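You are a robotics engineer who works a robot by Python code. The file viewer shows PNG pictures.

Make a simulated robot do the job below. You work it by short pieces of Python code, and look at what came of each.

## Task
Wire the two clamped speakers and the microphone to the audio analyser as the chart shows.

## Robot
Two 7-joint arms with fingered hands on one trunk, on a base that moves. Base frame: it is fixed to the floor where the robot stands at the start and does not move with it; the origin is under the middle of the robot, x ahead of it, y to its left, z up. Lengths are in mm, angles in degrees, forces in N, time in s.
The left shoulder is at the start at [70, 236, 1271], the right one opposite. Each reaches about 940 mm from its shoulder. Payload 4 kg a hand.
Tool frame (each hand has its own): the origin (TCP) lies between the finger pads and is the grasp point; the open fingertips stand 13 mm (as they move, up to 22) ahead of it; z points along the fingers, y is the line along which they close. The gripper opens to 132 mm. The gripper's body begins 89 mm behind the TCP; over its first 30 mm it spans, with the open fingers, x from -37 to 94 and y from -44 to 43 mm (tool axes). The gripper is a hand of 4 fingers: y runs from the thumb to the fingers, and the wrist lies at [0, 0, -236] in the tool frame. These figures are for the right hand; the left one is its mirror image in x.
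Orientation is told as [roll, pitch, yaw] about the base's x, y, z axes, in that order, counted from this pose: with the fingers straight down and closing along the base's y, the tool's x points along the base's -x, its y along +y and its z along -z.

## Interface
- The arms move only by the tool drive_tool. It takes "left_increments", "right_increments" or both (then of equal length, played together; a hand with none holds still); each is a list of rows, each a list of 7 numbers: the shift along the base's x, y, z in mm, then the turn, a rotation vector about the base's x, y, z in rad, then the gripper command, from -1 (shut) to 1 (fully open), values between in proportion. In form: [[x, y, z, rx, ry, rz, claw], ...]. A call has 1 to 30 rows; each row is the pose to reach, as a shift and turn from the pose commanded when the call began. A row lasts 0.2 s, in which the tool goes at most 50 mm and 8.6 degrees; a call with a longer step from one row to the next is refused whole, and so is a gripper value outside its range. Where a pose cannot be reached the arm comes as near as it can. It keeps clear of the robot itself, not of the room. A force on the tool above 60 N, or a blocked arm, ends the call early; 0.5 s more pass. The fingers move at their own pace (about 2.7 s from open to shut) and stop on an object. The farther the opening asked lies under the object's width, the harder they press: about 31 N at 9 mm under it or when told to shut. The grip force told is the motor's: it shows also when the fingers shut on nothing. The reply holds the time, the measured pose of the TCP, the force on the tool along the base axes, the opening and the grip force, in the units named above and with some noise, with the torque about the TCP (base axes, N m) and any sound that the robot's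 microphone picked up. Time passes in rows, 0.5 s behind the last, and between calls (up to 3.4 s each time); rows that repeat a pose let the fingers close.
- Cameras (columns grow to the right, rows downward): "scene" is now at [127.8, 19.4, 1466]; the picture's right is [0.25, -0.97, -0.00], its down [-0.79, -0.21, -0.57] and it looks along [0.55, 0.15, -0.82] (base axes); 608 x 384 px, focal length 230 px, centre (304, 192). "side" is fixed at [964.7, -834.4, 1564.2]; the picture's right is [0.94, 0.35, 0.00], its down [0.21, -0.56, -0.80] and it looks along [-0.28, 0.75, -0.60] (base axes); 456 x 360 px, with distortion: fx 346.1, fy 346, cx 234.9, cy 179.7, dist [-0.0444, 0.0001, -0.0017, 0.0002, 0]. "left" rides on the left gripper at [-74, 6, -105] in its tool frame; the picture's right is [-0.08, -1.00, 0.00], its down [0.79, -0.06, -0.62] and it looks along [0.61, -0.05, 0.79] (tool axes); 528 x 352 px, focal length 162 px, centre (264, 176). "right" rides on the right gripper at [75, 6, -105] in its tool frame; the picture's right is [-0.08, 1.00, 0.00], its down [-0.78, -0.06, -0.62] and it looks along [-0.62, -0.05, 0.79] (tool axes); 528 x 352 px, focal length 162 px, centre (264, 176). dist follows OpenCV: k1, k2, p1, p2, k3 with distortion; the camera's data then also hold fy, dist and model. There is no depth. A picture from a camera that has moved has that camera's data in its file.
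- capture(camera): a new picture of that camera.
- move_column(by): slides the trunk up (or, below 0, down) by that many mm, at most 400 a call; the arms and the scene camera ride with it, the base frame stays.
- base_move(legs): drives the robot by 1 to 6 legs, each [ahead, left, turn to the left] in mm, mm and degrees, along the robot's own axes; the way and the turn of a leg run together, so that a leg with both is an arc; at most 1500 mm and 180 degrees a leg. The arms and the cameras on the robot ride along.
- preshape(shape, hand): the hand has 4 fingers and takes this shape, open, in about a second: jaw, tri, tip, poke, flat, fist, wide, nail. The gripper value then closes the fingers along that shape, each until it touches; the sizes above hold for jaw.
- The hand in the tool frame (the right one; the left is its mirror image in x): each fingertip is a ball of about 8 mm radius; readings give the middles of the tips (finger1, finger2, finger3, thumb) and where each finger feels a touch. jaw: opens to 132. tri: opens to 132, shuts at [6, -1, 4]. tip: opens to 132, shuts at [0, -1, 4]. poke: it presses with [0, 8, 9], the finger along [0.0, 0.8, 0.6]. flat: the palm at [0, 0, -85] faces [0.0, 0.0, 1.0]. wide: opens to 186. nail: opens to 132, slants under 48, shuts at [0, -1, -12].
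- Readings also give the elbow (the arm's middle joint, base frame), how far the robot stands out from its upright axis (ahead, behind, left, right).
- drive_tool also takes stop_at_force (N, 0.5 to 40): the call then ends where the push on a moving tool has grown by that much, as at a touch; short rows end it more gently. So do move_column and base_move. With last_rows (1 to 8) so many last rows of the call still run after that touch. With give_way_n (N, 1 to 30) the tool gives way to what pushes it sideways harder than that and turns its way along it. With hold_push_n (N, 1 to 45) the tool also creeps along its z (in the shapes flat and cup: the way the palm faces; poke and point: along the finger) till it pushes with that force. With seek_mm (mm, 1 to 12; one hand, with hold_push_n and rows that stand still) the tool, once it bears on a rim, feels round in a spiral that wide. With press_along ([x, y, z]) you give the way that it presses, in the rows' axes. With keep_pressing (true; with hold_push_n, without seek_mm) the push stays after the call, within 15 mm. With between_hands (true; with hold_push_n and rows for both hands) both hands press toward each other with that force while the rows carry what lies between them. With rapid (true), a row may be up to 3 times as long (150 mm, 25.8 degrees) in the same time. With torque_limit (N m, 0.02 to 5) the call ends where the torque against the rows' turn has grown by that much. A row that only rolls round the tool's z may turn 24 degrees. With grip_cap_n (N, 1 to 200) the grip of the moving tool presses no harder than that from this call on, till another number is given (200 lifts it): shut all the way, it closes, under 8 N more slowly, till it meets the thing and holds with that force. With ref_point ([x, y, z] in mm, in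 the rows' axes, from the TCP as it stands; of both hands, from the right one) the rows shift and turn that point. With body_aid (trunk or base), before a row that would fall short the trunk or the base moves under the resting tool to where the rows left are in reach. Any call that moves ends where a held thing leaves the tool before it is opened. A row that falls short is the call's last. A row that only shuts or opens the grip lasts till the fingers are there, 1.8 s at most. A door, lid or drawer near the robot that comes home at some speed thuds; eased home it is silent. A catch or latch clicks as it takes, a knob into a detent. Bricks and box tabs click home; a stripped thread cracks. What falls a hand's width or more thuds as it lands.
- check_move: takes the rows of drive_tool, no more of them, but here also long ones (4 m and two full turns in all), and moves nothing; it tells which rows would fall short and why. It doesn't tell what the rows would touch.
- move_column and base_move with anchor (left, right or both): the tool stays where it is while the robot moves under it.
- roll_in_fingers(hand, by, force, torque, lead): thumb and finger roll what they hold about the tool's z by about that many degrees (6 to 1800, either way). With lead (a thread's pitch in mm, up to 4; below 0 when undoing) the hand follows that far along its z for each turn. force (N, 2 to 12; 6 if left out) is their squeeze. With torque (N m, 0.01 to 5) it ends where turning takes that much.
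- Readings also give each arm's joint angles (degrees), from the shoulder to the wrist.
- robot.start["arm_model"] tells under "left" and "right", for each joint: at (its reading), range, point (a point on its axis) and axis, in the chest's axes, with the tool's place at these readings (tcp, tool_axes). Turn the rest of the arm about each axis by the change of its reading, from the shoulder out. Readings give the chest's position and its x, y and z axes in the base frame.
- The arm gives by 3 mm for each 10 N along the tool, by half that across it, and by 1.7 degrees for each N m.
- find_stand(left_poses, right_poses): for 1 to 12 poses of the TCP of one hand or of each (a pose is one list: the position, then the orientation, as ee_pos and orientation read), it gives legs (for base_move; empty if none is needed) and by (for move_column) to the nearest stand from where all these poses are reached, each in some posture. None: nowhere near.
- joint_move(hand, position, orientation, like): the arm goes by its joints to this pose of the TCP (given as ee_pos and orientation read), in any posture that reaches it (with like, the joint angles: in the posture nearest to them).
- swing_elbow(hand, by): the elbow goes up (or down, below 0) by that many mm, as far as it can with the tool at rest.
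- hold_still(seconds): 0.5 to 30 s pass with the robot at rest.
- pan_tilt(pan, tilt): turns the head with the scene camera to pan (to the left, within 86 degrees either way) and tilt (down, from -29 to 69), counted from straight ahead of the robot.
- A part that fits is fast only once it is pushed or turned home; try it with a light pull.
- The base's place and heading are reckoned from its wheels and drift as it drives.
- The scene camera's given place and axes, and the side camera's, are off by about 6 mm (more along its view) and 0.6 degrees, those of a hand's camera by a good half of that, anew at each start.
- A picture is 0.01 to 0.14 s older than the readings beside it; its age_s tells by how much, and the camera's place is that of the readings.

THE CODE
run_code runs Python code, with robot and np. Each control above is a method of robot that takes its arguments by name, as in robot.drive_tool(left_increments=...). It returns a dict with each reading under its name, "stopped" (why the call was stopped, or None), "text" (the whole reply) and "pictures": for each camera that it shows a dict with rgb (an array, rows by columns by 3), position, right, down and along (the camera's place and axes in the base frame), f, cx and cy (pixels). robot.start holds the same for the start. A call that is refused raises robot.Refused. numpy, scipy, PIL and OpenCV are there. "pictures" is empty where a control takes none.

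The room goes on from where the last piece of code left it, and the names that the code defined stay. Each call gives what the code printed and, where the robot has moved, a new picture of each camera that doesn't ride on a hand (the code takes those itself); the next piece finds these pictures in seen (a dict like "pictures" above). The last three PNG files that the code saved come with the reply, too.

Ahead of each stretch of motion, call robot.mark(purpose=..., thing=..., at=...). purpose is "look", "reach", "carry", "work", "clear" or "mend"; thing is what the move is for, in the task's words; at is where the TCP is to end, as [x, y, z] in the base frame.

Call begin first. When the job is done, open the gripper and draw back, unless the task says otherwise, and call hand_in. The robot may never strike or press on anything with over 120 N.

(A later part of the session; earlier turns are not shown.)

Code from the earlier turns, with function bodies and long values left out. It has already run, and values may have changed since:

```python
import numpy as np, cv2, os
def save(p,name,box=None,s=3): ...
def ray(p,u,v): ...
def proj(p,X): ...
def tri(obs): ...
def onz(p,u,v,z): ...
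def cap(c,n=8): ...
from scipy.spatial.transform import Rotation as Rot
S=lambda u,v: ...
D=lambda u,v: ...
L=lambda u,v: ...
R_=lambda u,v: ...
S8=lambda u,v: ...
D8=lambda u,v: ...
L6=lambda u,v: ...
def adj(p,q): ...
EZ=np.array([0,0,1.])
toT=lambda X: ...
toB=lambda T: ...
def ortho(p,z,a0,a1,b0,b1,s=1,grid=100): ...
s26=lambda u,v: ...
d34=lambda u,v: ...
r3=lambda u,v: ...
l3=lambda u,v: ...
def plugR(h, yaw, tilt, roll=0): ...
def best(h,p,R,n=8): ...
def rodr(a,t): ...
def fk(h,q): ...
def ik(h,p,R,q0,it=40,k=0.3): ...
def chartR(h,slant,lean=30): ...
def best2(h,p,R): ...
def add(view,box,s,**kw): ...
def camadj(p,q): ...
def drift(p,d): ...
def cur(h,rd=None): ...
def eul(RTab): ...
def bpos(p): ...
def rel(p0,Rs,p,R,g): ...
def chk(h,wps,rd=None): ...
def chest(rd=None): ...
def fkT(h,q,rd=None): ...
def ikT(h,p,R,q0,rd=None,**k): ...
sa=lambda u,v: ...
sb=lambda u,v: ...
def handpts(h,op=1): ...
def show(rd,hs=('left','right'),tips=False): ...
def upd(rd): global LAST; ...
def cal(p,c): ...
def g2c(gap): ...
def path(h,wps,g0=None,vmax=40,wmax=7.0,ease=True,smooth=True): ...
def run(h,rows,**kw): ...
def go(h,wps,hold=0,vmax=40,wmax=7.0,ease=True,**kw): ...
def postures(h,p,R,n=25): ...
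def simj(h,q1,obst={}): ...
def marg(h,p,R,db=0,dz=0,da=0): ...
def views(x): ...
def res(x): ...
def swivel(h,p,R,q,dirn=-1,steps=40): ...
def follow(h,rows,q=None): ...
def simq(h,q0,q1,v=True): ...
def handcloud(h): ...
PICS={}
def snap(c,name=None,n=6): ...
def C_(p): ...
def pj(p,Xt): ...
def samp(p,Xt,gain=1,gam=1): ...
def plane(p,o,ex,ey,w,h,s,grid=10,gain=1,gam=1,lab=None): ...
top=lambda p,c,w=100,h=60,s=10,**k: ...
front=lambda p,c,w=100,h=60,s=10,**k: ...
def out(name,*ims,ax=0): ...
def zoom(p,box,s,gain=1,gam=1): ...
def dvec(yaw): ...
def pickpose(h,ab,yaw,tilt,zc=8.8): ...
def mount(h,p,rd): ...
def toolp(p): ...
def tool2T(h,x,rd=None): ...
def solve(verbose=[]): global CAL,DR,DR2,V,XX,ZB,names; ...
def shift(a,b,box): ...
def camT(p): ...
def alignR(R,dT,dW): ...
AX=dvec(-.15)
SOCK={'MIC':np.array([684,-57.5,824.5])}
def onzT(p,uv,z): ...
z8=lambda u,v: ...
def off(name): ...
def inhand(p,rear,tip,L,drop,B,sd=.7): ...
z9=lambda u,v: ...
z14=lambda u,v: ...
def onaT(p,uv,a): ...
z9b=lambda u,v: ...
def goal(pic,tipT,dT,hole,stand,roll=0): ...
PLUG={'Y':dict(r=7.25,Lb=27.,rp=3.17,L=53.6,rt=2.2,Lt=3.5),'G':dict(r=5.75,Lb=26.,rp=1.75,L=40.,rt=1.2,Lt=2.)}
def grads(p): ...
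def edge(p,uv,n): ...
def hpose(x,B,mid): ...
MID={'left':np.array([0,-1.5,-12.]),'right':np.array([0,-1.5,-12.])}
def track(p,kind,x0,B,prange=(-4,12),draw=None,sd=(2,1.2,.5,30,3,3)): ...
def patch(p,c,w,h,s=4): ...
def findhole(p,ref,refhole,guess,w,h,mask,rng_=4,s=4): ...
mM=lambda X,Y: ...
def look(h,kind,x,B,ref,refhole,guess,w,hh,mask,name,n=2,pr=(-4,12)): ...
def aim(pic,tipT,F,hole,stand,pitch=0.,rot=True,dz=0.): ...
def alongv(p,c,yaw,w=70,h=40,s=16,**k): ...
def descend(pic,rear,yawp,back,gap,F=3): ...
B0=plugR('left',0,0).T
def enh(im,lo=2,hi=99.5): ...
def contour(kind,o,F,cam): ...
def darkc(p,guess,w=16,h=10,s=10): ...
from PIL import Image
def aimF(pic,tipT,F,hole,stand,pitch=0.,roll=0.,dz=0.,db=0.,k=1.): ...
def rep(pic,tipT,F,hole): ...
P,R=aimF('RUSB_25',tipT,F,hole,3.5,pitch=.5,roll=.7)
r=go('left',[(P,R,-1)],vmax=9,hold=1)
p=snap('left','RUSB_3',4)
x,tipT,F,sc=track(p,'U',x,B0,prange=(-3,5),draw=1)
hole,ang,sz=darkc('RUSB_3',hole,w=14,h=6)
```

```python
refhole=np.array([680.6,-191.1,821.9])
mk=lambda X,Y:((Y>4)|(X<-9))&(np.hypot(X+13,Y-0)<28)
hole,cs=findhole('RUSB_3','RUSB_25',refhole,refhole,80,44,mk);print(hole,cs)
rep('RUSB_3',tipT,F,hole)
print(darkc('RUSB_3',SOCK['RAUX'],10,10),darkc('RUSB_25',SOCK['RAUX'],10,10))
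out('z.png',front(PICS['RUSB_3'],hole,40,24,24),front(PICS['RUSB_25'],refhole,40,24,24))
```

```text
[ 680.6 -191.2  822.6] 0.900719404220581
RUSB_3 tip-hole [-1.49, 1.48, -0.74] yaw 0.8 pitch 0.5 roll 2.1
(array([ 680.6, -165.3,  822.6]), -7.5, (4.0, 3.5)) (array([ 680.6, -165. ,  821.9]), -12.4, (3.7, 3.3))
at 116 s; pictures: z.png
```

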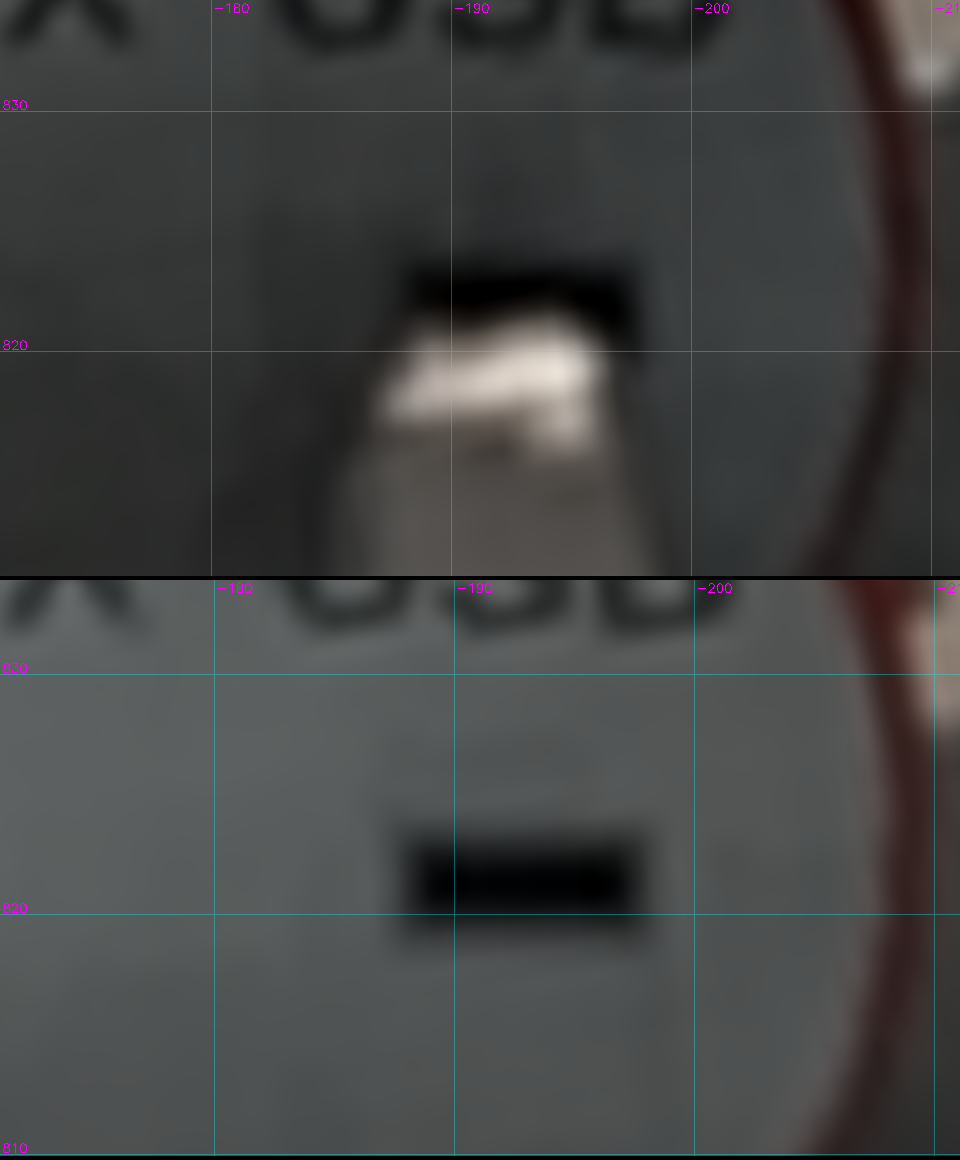

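```python
P,R=aimF('RUSB_3',tipT,F,hole,1.5,rot if False else 0.5,roll=1.5,k=1) if False else aimF('RUSB_3',tipT,F,hole,1.5,pitch=.5,roll=1.5,k=0)
r=go('left',[(P,R,-1)],vmax=9,ease=False);show(r,['left'])
def lookU(name,ref,refhole,guess,w,h,mask,pr=(-3,5),kind='U',n=4):
    global x,tipT,F,hole
    p=snap('left',name,n);x,tipT,F,sc=track(p,kind,x,B0,prange=pr,draw=1)
    hole,cs=findhole(name,ref,refhole,guess,w,h,mask);print(x,'sc %.1f %.2f'%(sc,cs),hole);rep(name,tipT,F,hole)
    out('z.png',p['ov'],zoom(p,(232,148,298,232),13,gam=.6),ax=1)
lookU('RUSB_2','RUSB_25',refhole,refhole,80,44,mk)
```

```text
shift [-0.01, -1.47, 0.74] turn [0.0, 0.0, 0.0]
left t 116.0 pos [ 638.9 -191.6  813.6] F [-0.  -0.6 -0.8] M [-0.0, 0.04, -0.03] gap 0.0 ff 21.6 q [7, -1, 27, 80, -58, -88, -56]
  >> None | left_touch: [-, [1.7, 2.3, -7.1], -, [2.8, -3.0, -8.2]] | left joints allow a turn about the tool's z of: [180.0, -290.0]
[-10.3  -0.8   4.7   0.7  -1.    9.3] sc 5.8 0.90 [ 680.6 -190.2  821.8]
RUSB_2 tip-hole [-1.44, 0.77, -0.73] yaw 1.0 pitch 0.4 roll 2.7
at 116 s; pictures: scene, side, z.png
```

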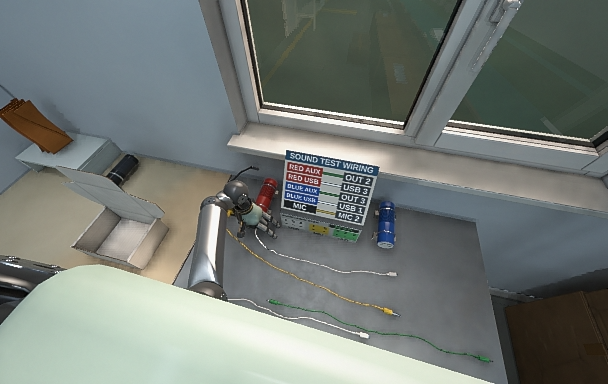

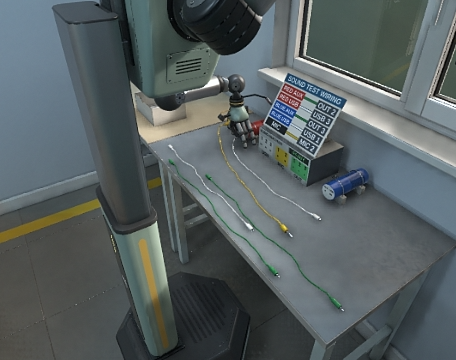

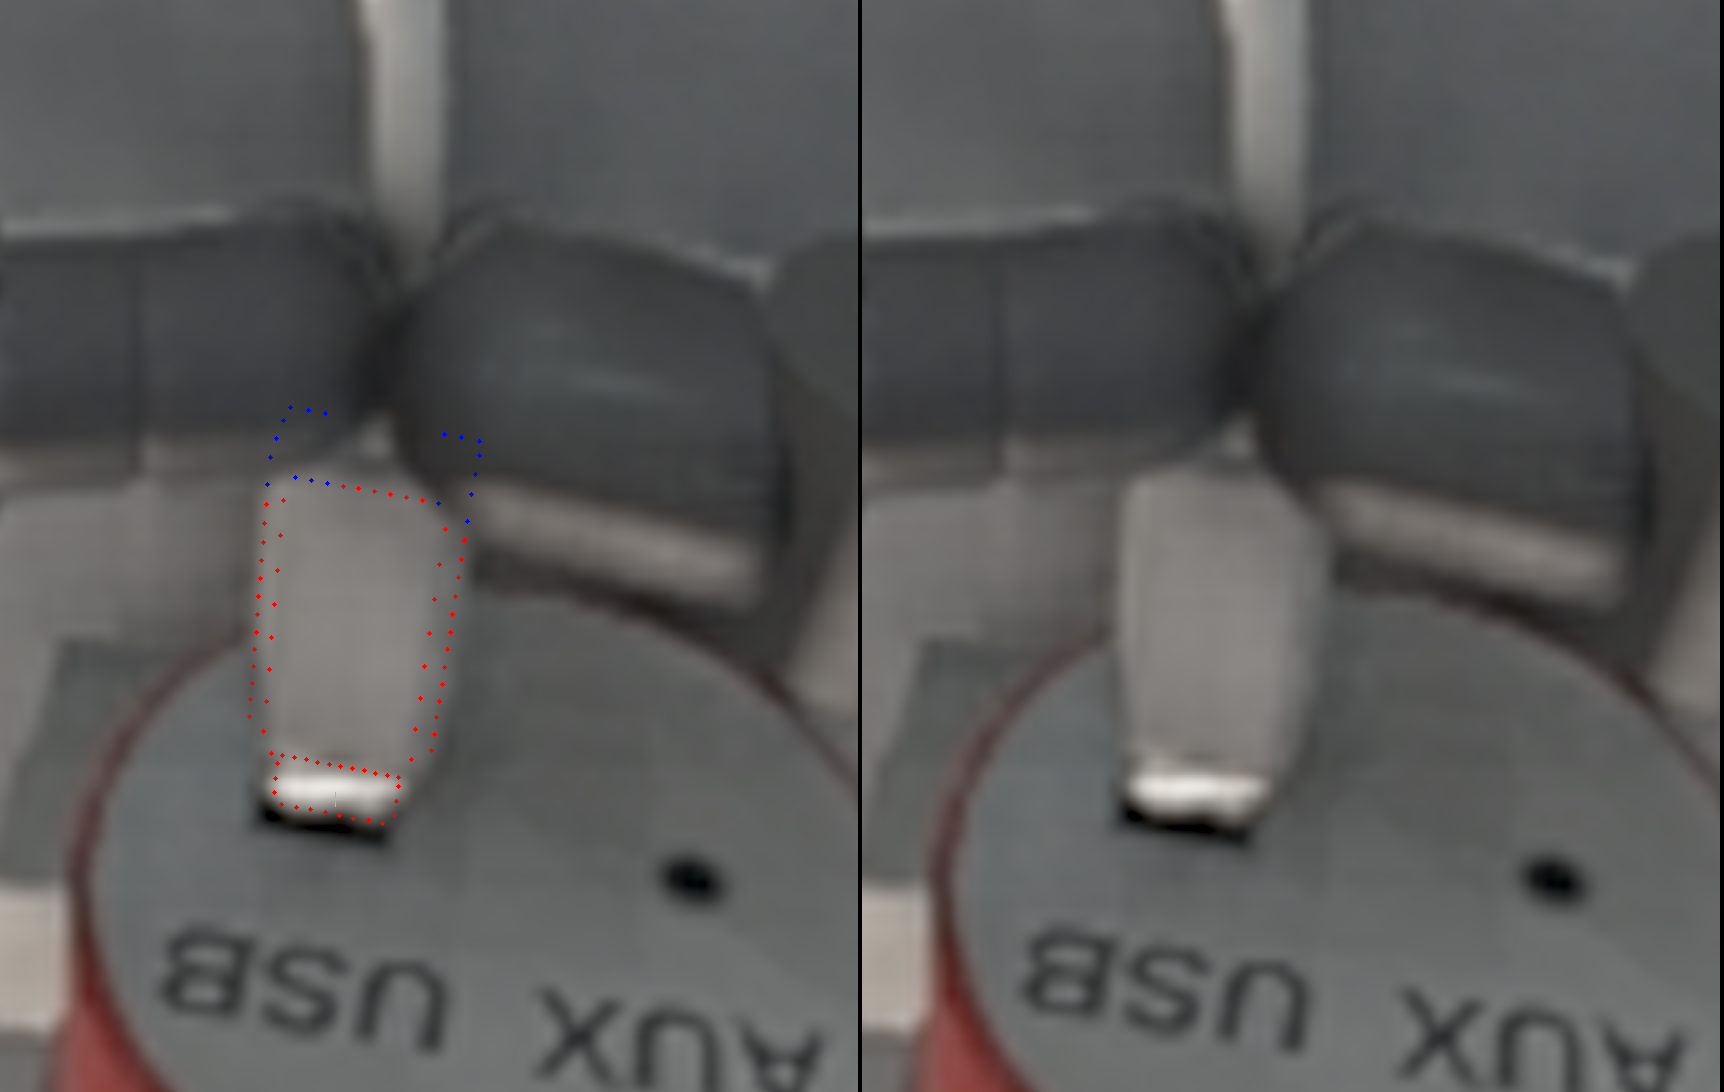

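```python
p0,R0_=cur('left')
robot.mark(purpose='work',thing='white USB plug into the red speaker USB socket',at=bpos(p0+AX*9))
rows=[(p0+np.array([0,-.9,.8])+AX*s,R0_,-1) for s in (0.3,1.3,2.3,3.3,4.3,5.3,6.3,7.3,8.3)]
r=run('left',rows,stop_at_force=3);show(r,['left'],True)
lookU('RUSB_1','RUSB_25',refhole,refhole,80,44,mk)
```

```text
left t 117.8 pos [ 642.5 -194.5  813.1] F [-2.2  0.2 -0.7] M [0.02, 0.01, -0.02] gap 0.0 ff 22.0 q [8, 0, 27, 79, -58, -88, -56]
  tips [[-23.1, 77.8, 3.5], [0.1, 6.5, -11.0], [23.3, 77.8, 3.2], [-0.4, -10.2, -13.3]]
  >> stopped in row 7 (left hand): the force on the tool changed by as much as was asked; the commanded pose now lies on the row's line, as far along as the tool got | left_touch: [-, [1.7, 1.1, -5.8], -, [1.8, -3.1, -7.9]] | left joints allow a turn about the tool's z of: [180.0, -280.0] | stopped in row 7 (left hand): the force on the tool changed by as much as was asked; the commanded pose now lies on the row's line, as far along as the tool got
[-14.7  -2.3   4.3  -5.5   1.8   5.7] sc 5.6 0.88 [ 680.6 -190.   823.2]
RUSB_1 tip-hole [5.8, -0.41, -5.32] yaw 3.0 pitch -6.2 roll -0.9
at 118 s; pictures: scene, side, z.png
```

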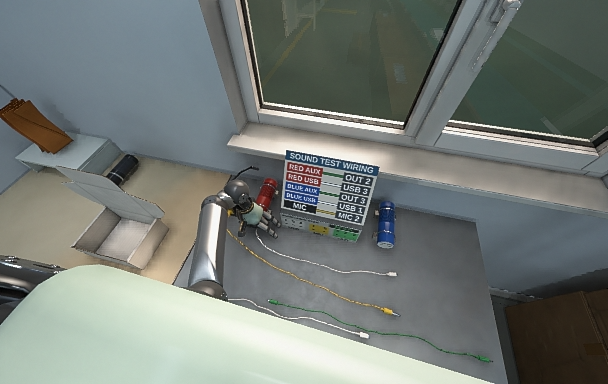

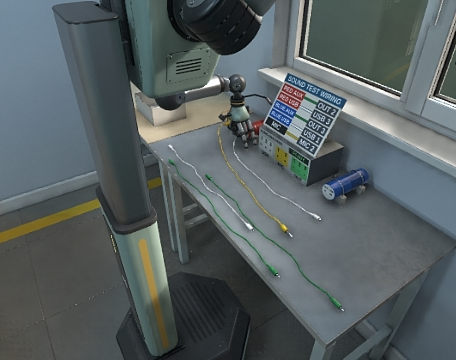

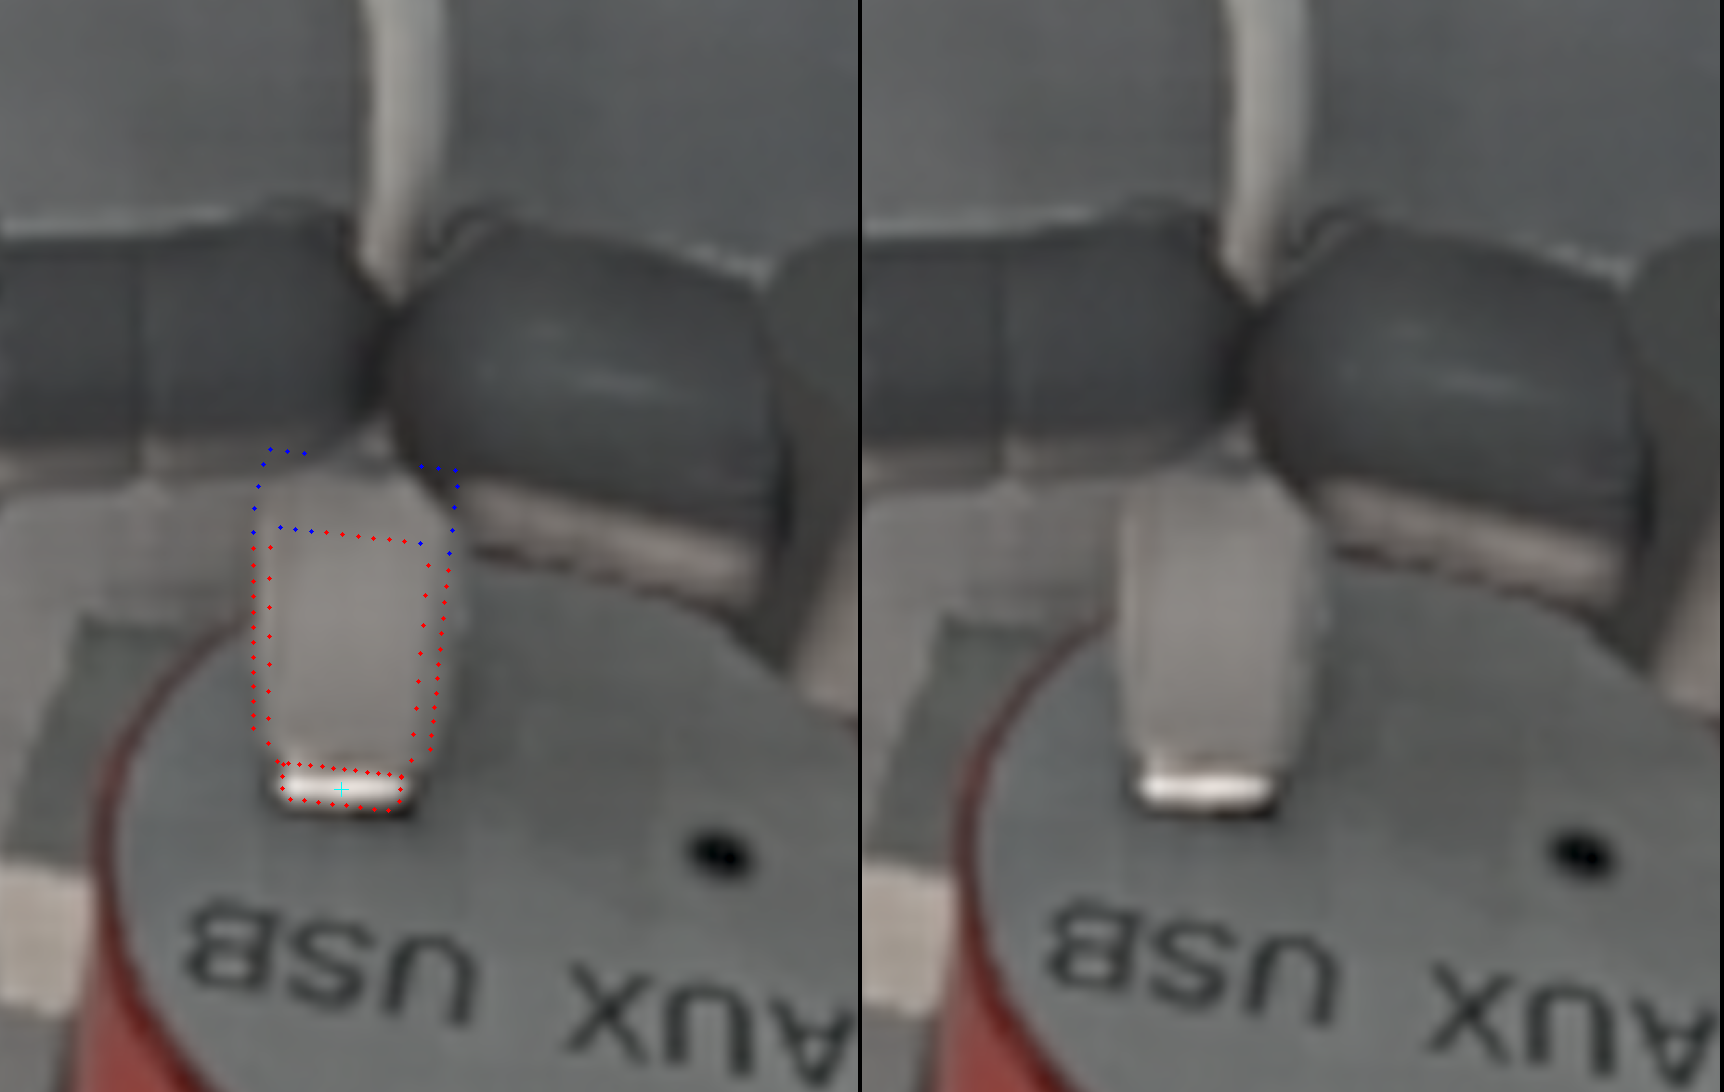

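```python
xU=np.array([-10.3,-0.8,4.7,0.7,-1.,9.3]);o_,F=hpose(xU,B0,MID['left']);tipT=o_+31*F[:,0]
rep('RUSB_1',tipT,F,hole)
for n in('RUSB_25','RUSB_3','RUSB_2','RUSB_1'): print(n,toolp(n)[0])
out('z.png',*[zoom(PICS[n],(244,196,274,222),28,gam=.8) for n in('RUSB_2','RUSB_1')],ax=1)
```

```text
RUSB_1 tip-hole [1.67, -0.63, -0.73] yaw 0.9 pitch 0.3 roll 2.7
RUSB_25 [ 613.2 -195.5  817.1]
RUSB_3 [ 637.9 -191.8  814.4]
RUSB_2 [ 637.9 -191.6  813.6]
RUSB_1 [ 641.  -192.7  815.1]
at 118 s; pictures: z.png
```

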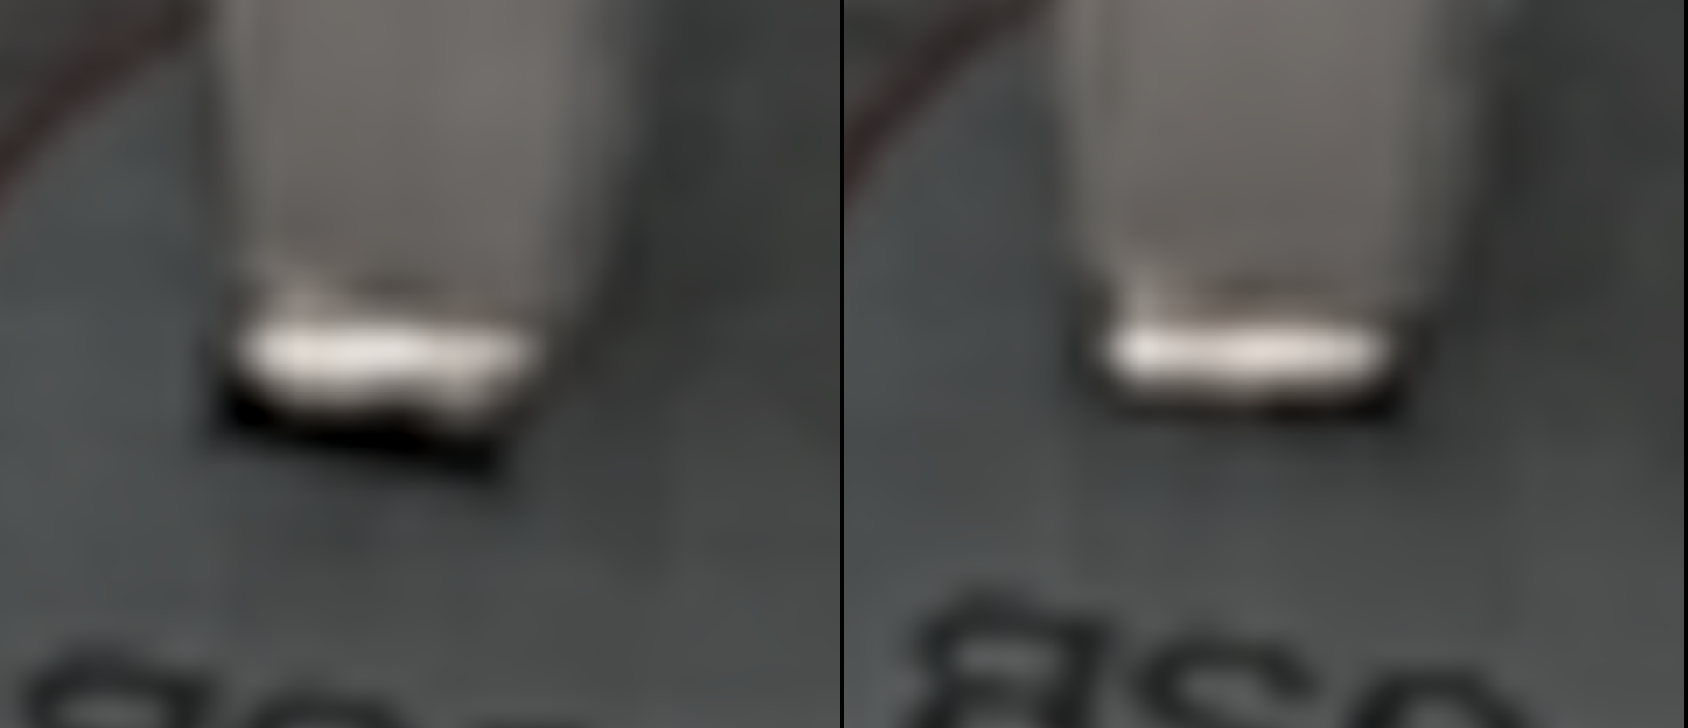

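```python
p0,R0_=cur('left')
rows=[(p0+AX*s,R0_,-1) for s in np.arange(1.5,13.6,1.5)]
r=run('left',rows,stop_at_force=10);show(r,['left'],True)
p=snap('left','RUSB_0',3);hole,cs=findhole('RUSB_0','RUSB_25',refhole,refhole,80,44,mk);print(hole,cs,toolp(p)[0]);rep('RUSB_0',tipT,F,hole)
out('z.png',*[zoom(PICS[n],(232,148,298,232),13,gam=.6) for n in('RUSB_1','RUSB_0')],ax=1)
```

```text
left t 119.6 pos [ 645.7 -194.6  813.2] F [-2.5  0.8  0.1] M [-0.01, -0.03, 0.01] gap 0.0 ff 21.8 q [8, 0, 26, 78, -57, -87, -56]
  tips [[-23.1, 77.8, 3.5], [0.1, 6.5, -11.0], [23.3, 77.8, 3.2], [-0.4, -10.2, -13.3]]
  >> stopped in row 6 (left hand): the force on the tool changed by as much as was asked; the commanded pose now lies on the row's line, as far along as the tool got | left_touch: [-, [0.8, 1.5, -7.1], -, [2.1, -3.0, -8.2]] | left joints allow a turn about the tool's z of: [180.0, -280.0] | stopped in row 6 (left hand): the force on the tool changed by as much as was asked; the commanded pose now lies on the row's line, as far along as the tool got
[ 680.6 -190.9  822.9] 0.8822176456451416 [ 642.6 -193.9  814.2]
RUSB_0 tip-hole [3.27, -0.95, -1.33] yaw 0.9 pitch 0.3 roll 2.7
at 120 s; pictures: scene, side, z.png
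```

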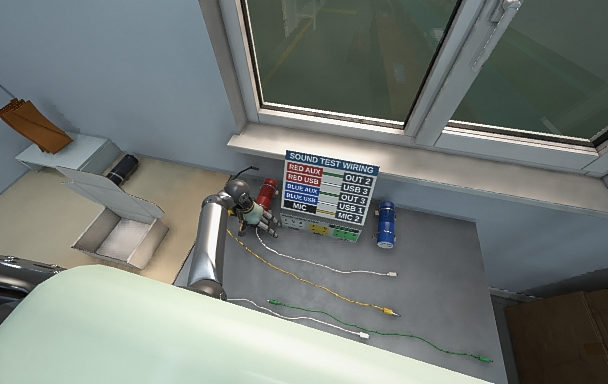

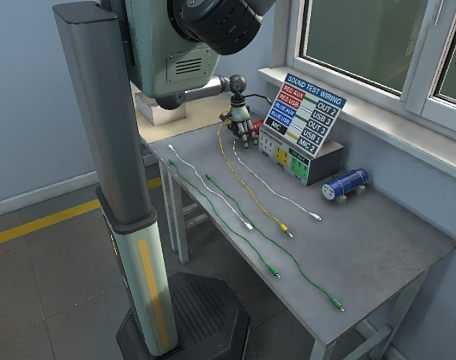

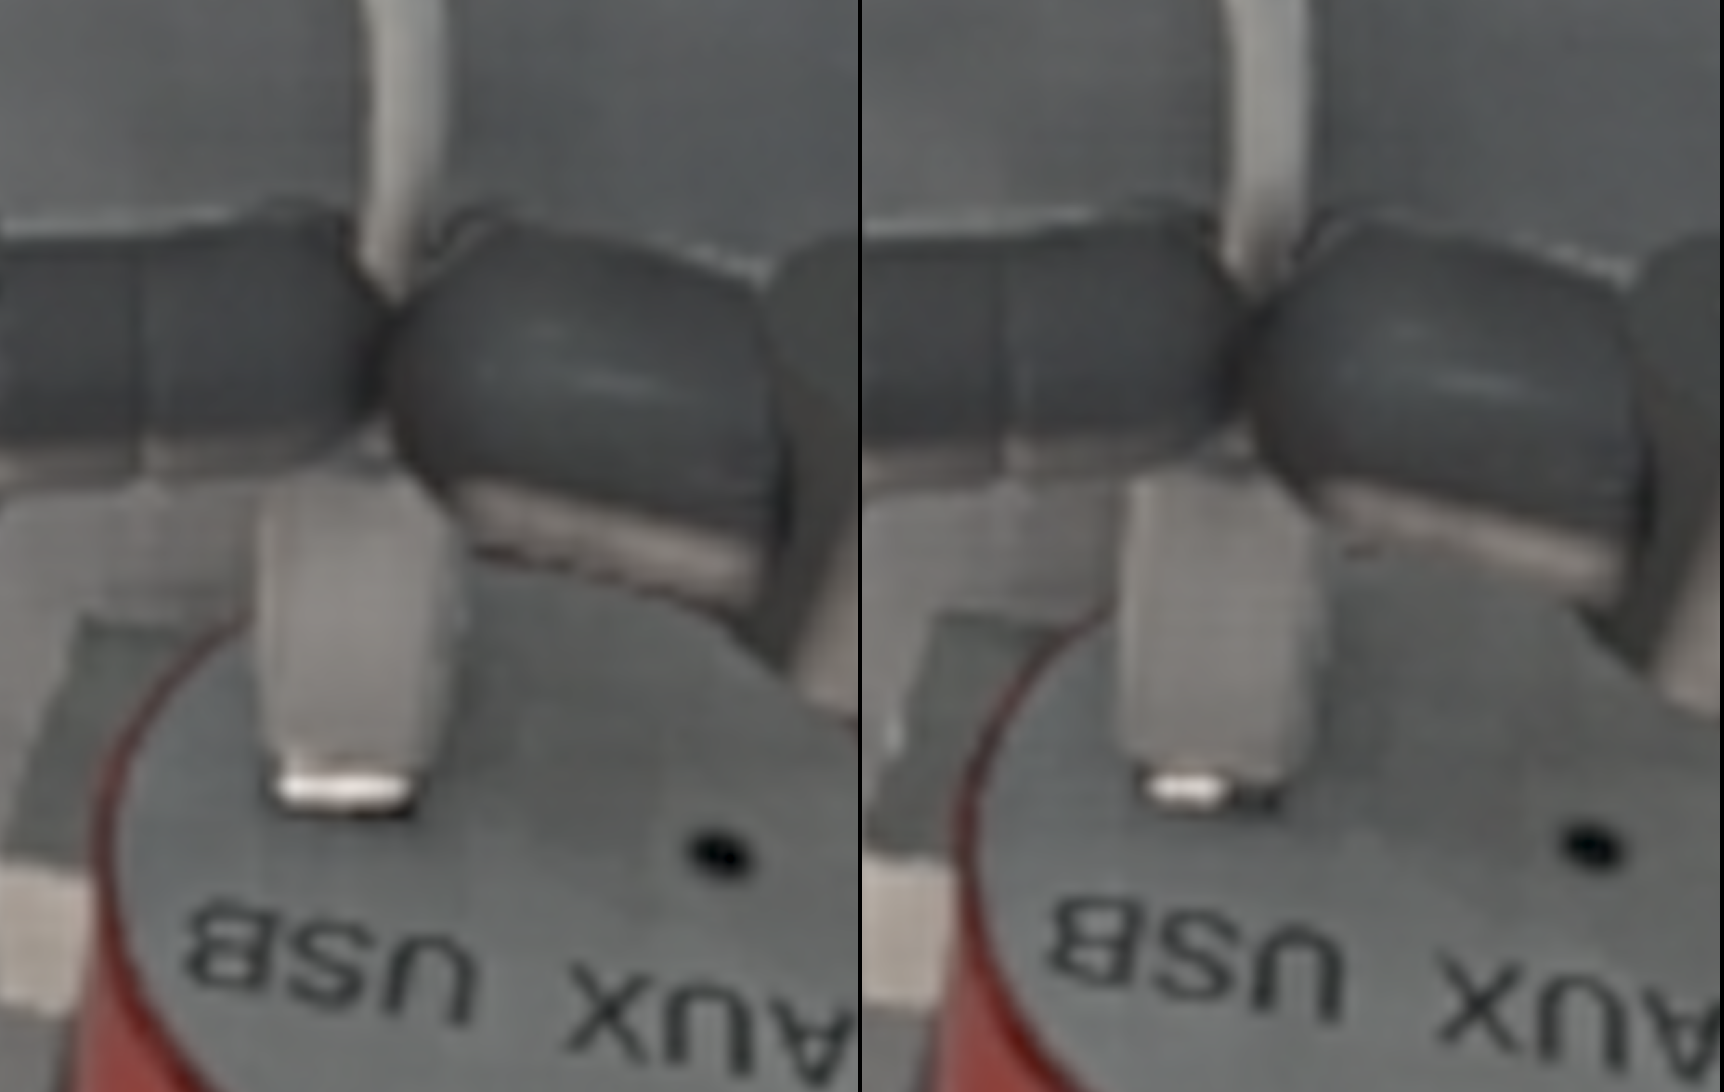

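```python
p0,R0_=cur('left')
rows=[(p0+AX*s+[0,.4,.4],R0_,-1) for s in np.arange(2,18.1,2)]
r=run('left',rows,stop_at_force=17);show(r,['left'],True)
p=snap('left','RUSB_h',3);hole,cs=findhole('RUSB_h','RUSB_25',refhole,refhole,80,44,mk);print(hole,cs,toolp(p)[0]);rep('RUSB_h',tipT,F,hole)
out('z.png',*[zoom(PICS[n],(232,148,298,232),13,gam=.6) for n in('RUSB_0','RUSB_h')],ax=1)
```

```text
left t 121.7 pos [ 648.3 -193.7  811.2] F [-5.7  2.   1.6] M [0.0, -0.09, 0.01] gap 0.0 ff 21.9 q [9, 1, 25, 77, -57, -87, -55]
  tips [[-23.1, 77.8, 3.5], [0.1, 6.5, -11.0], [23.3, 77.8, 3.2], [-0.4, -10.2, -13.3]]
  >> stopped in row 8 (left hand): the force on the tool changed by as much as was asked; the commanded pose now lies on the row's line, as far along as the tool got | left_touch: [-, [0.9, 2.2, -6.8], -, [-0.1, -3.7, -8.1]] | left joints allow a turn about the tool's z of: [180.0, -280.0] | heard: snap | stopped in row 8 (left hand): the force on the tool changed by as much as was asked; the commanded pose now lies on the row's line, as far along as the tool got
[ 680.6 -191.1  822.2] 0.8324922919273376 [ 647.4 -193.2  811.4]
RUSB_h tip-hole [8.11, -0.03, -3.64] yaw 1.0 pitch 0.0 roll 2.8
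at 122 s; pictures: scene, side, z.png
```

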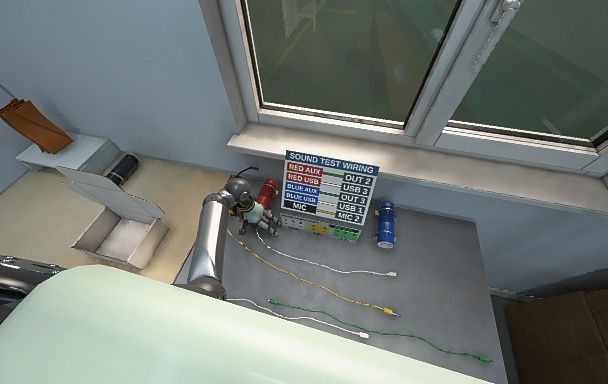

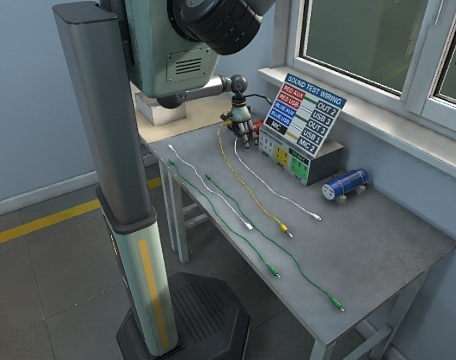

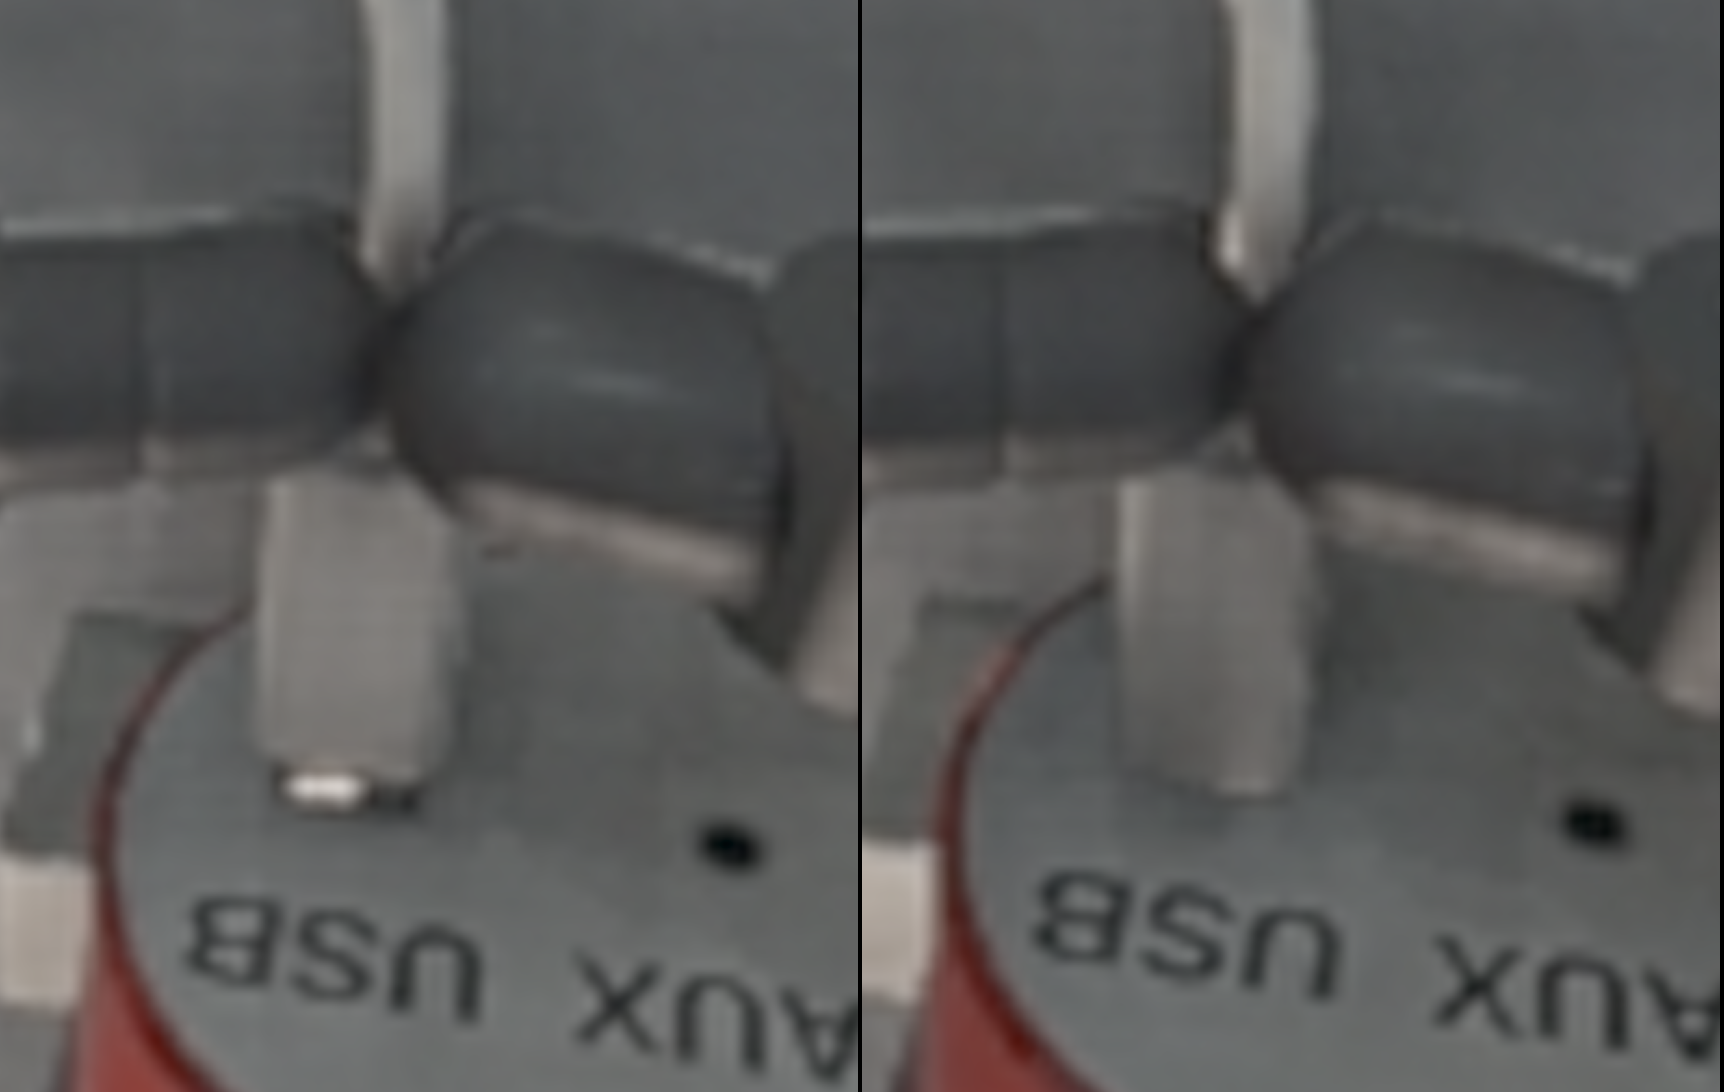

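```python
p0,R0_=cur('left')
rows=[(p0-AX*s+[0,0,1.],R0_,-1) for s in (2,4,5.2,5.2)]
r=run('left',rows);show(r,['left'],True)
p=snap('left','RUSB_p',3);hole,cs=findhole('RUSB_p','RUSB_25',refhole,refhole,80,44,mk);print(hole,cs,toolp(p)[0]);rep('RUSB_p',tipT,F,hole)
out('z.png',*[zoom(PICS[n],(232,148,298,232),13,gam=.6) for n in('RUSB_h','RUSB_p')],ax=1)
s=snap('scene','sc5',4);d=snap('side','sd5',4)
out('t.png',top(C_(s),[500,-480,784],1100,440,1.6),top(C_(d),[500,-480,784],1100,440,1.6))
```

```text
left t 122.5 pos [ 649.7 -194.8  813.1] F [6.3 1.6 0.7] M [-0.0, 0.05, -0.03] gap 0.0 ff 21.9 q [9, 0, 26, 78, -57, -88, -55]
  tips [[-23.1, 77.8, 3.5], [0.1, 6.5, -11.0], [23.3, 77.8, 3.2], [-0.4, -10.2, -13.3]]
  >> None | left_touch: [-, [2.5, 0.9, -6.5], -, [1.8, -2.9, -8.1]] | left joints allow a turn about the tool's z of: [180.0, -280.0]
[ 680.6 -190.8  822.3] 0.8375099301338196 [ 646.1 -193.9  814.2]
RUSB_p tip-hole [6.87, -0.94, -0.86] yaw 1.0 pitch 0.1 roll 2.7
at 123 s; pictures: scene, side, z.png, t.png
```

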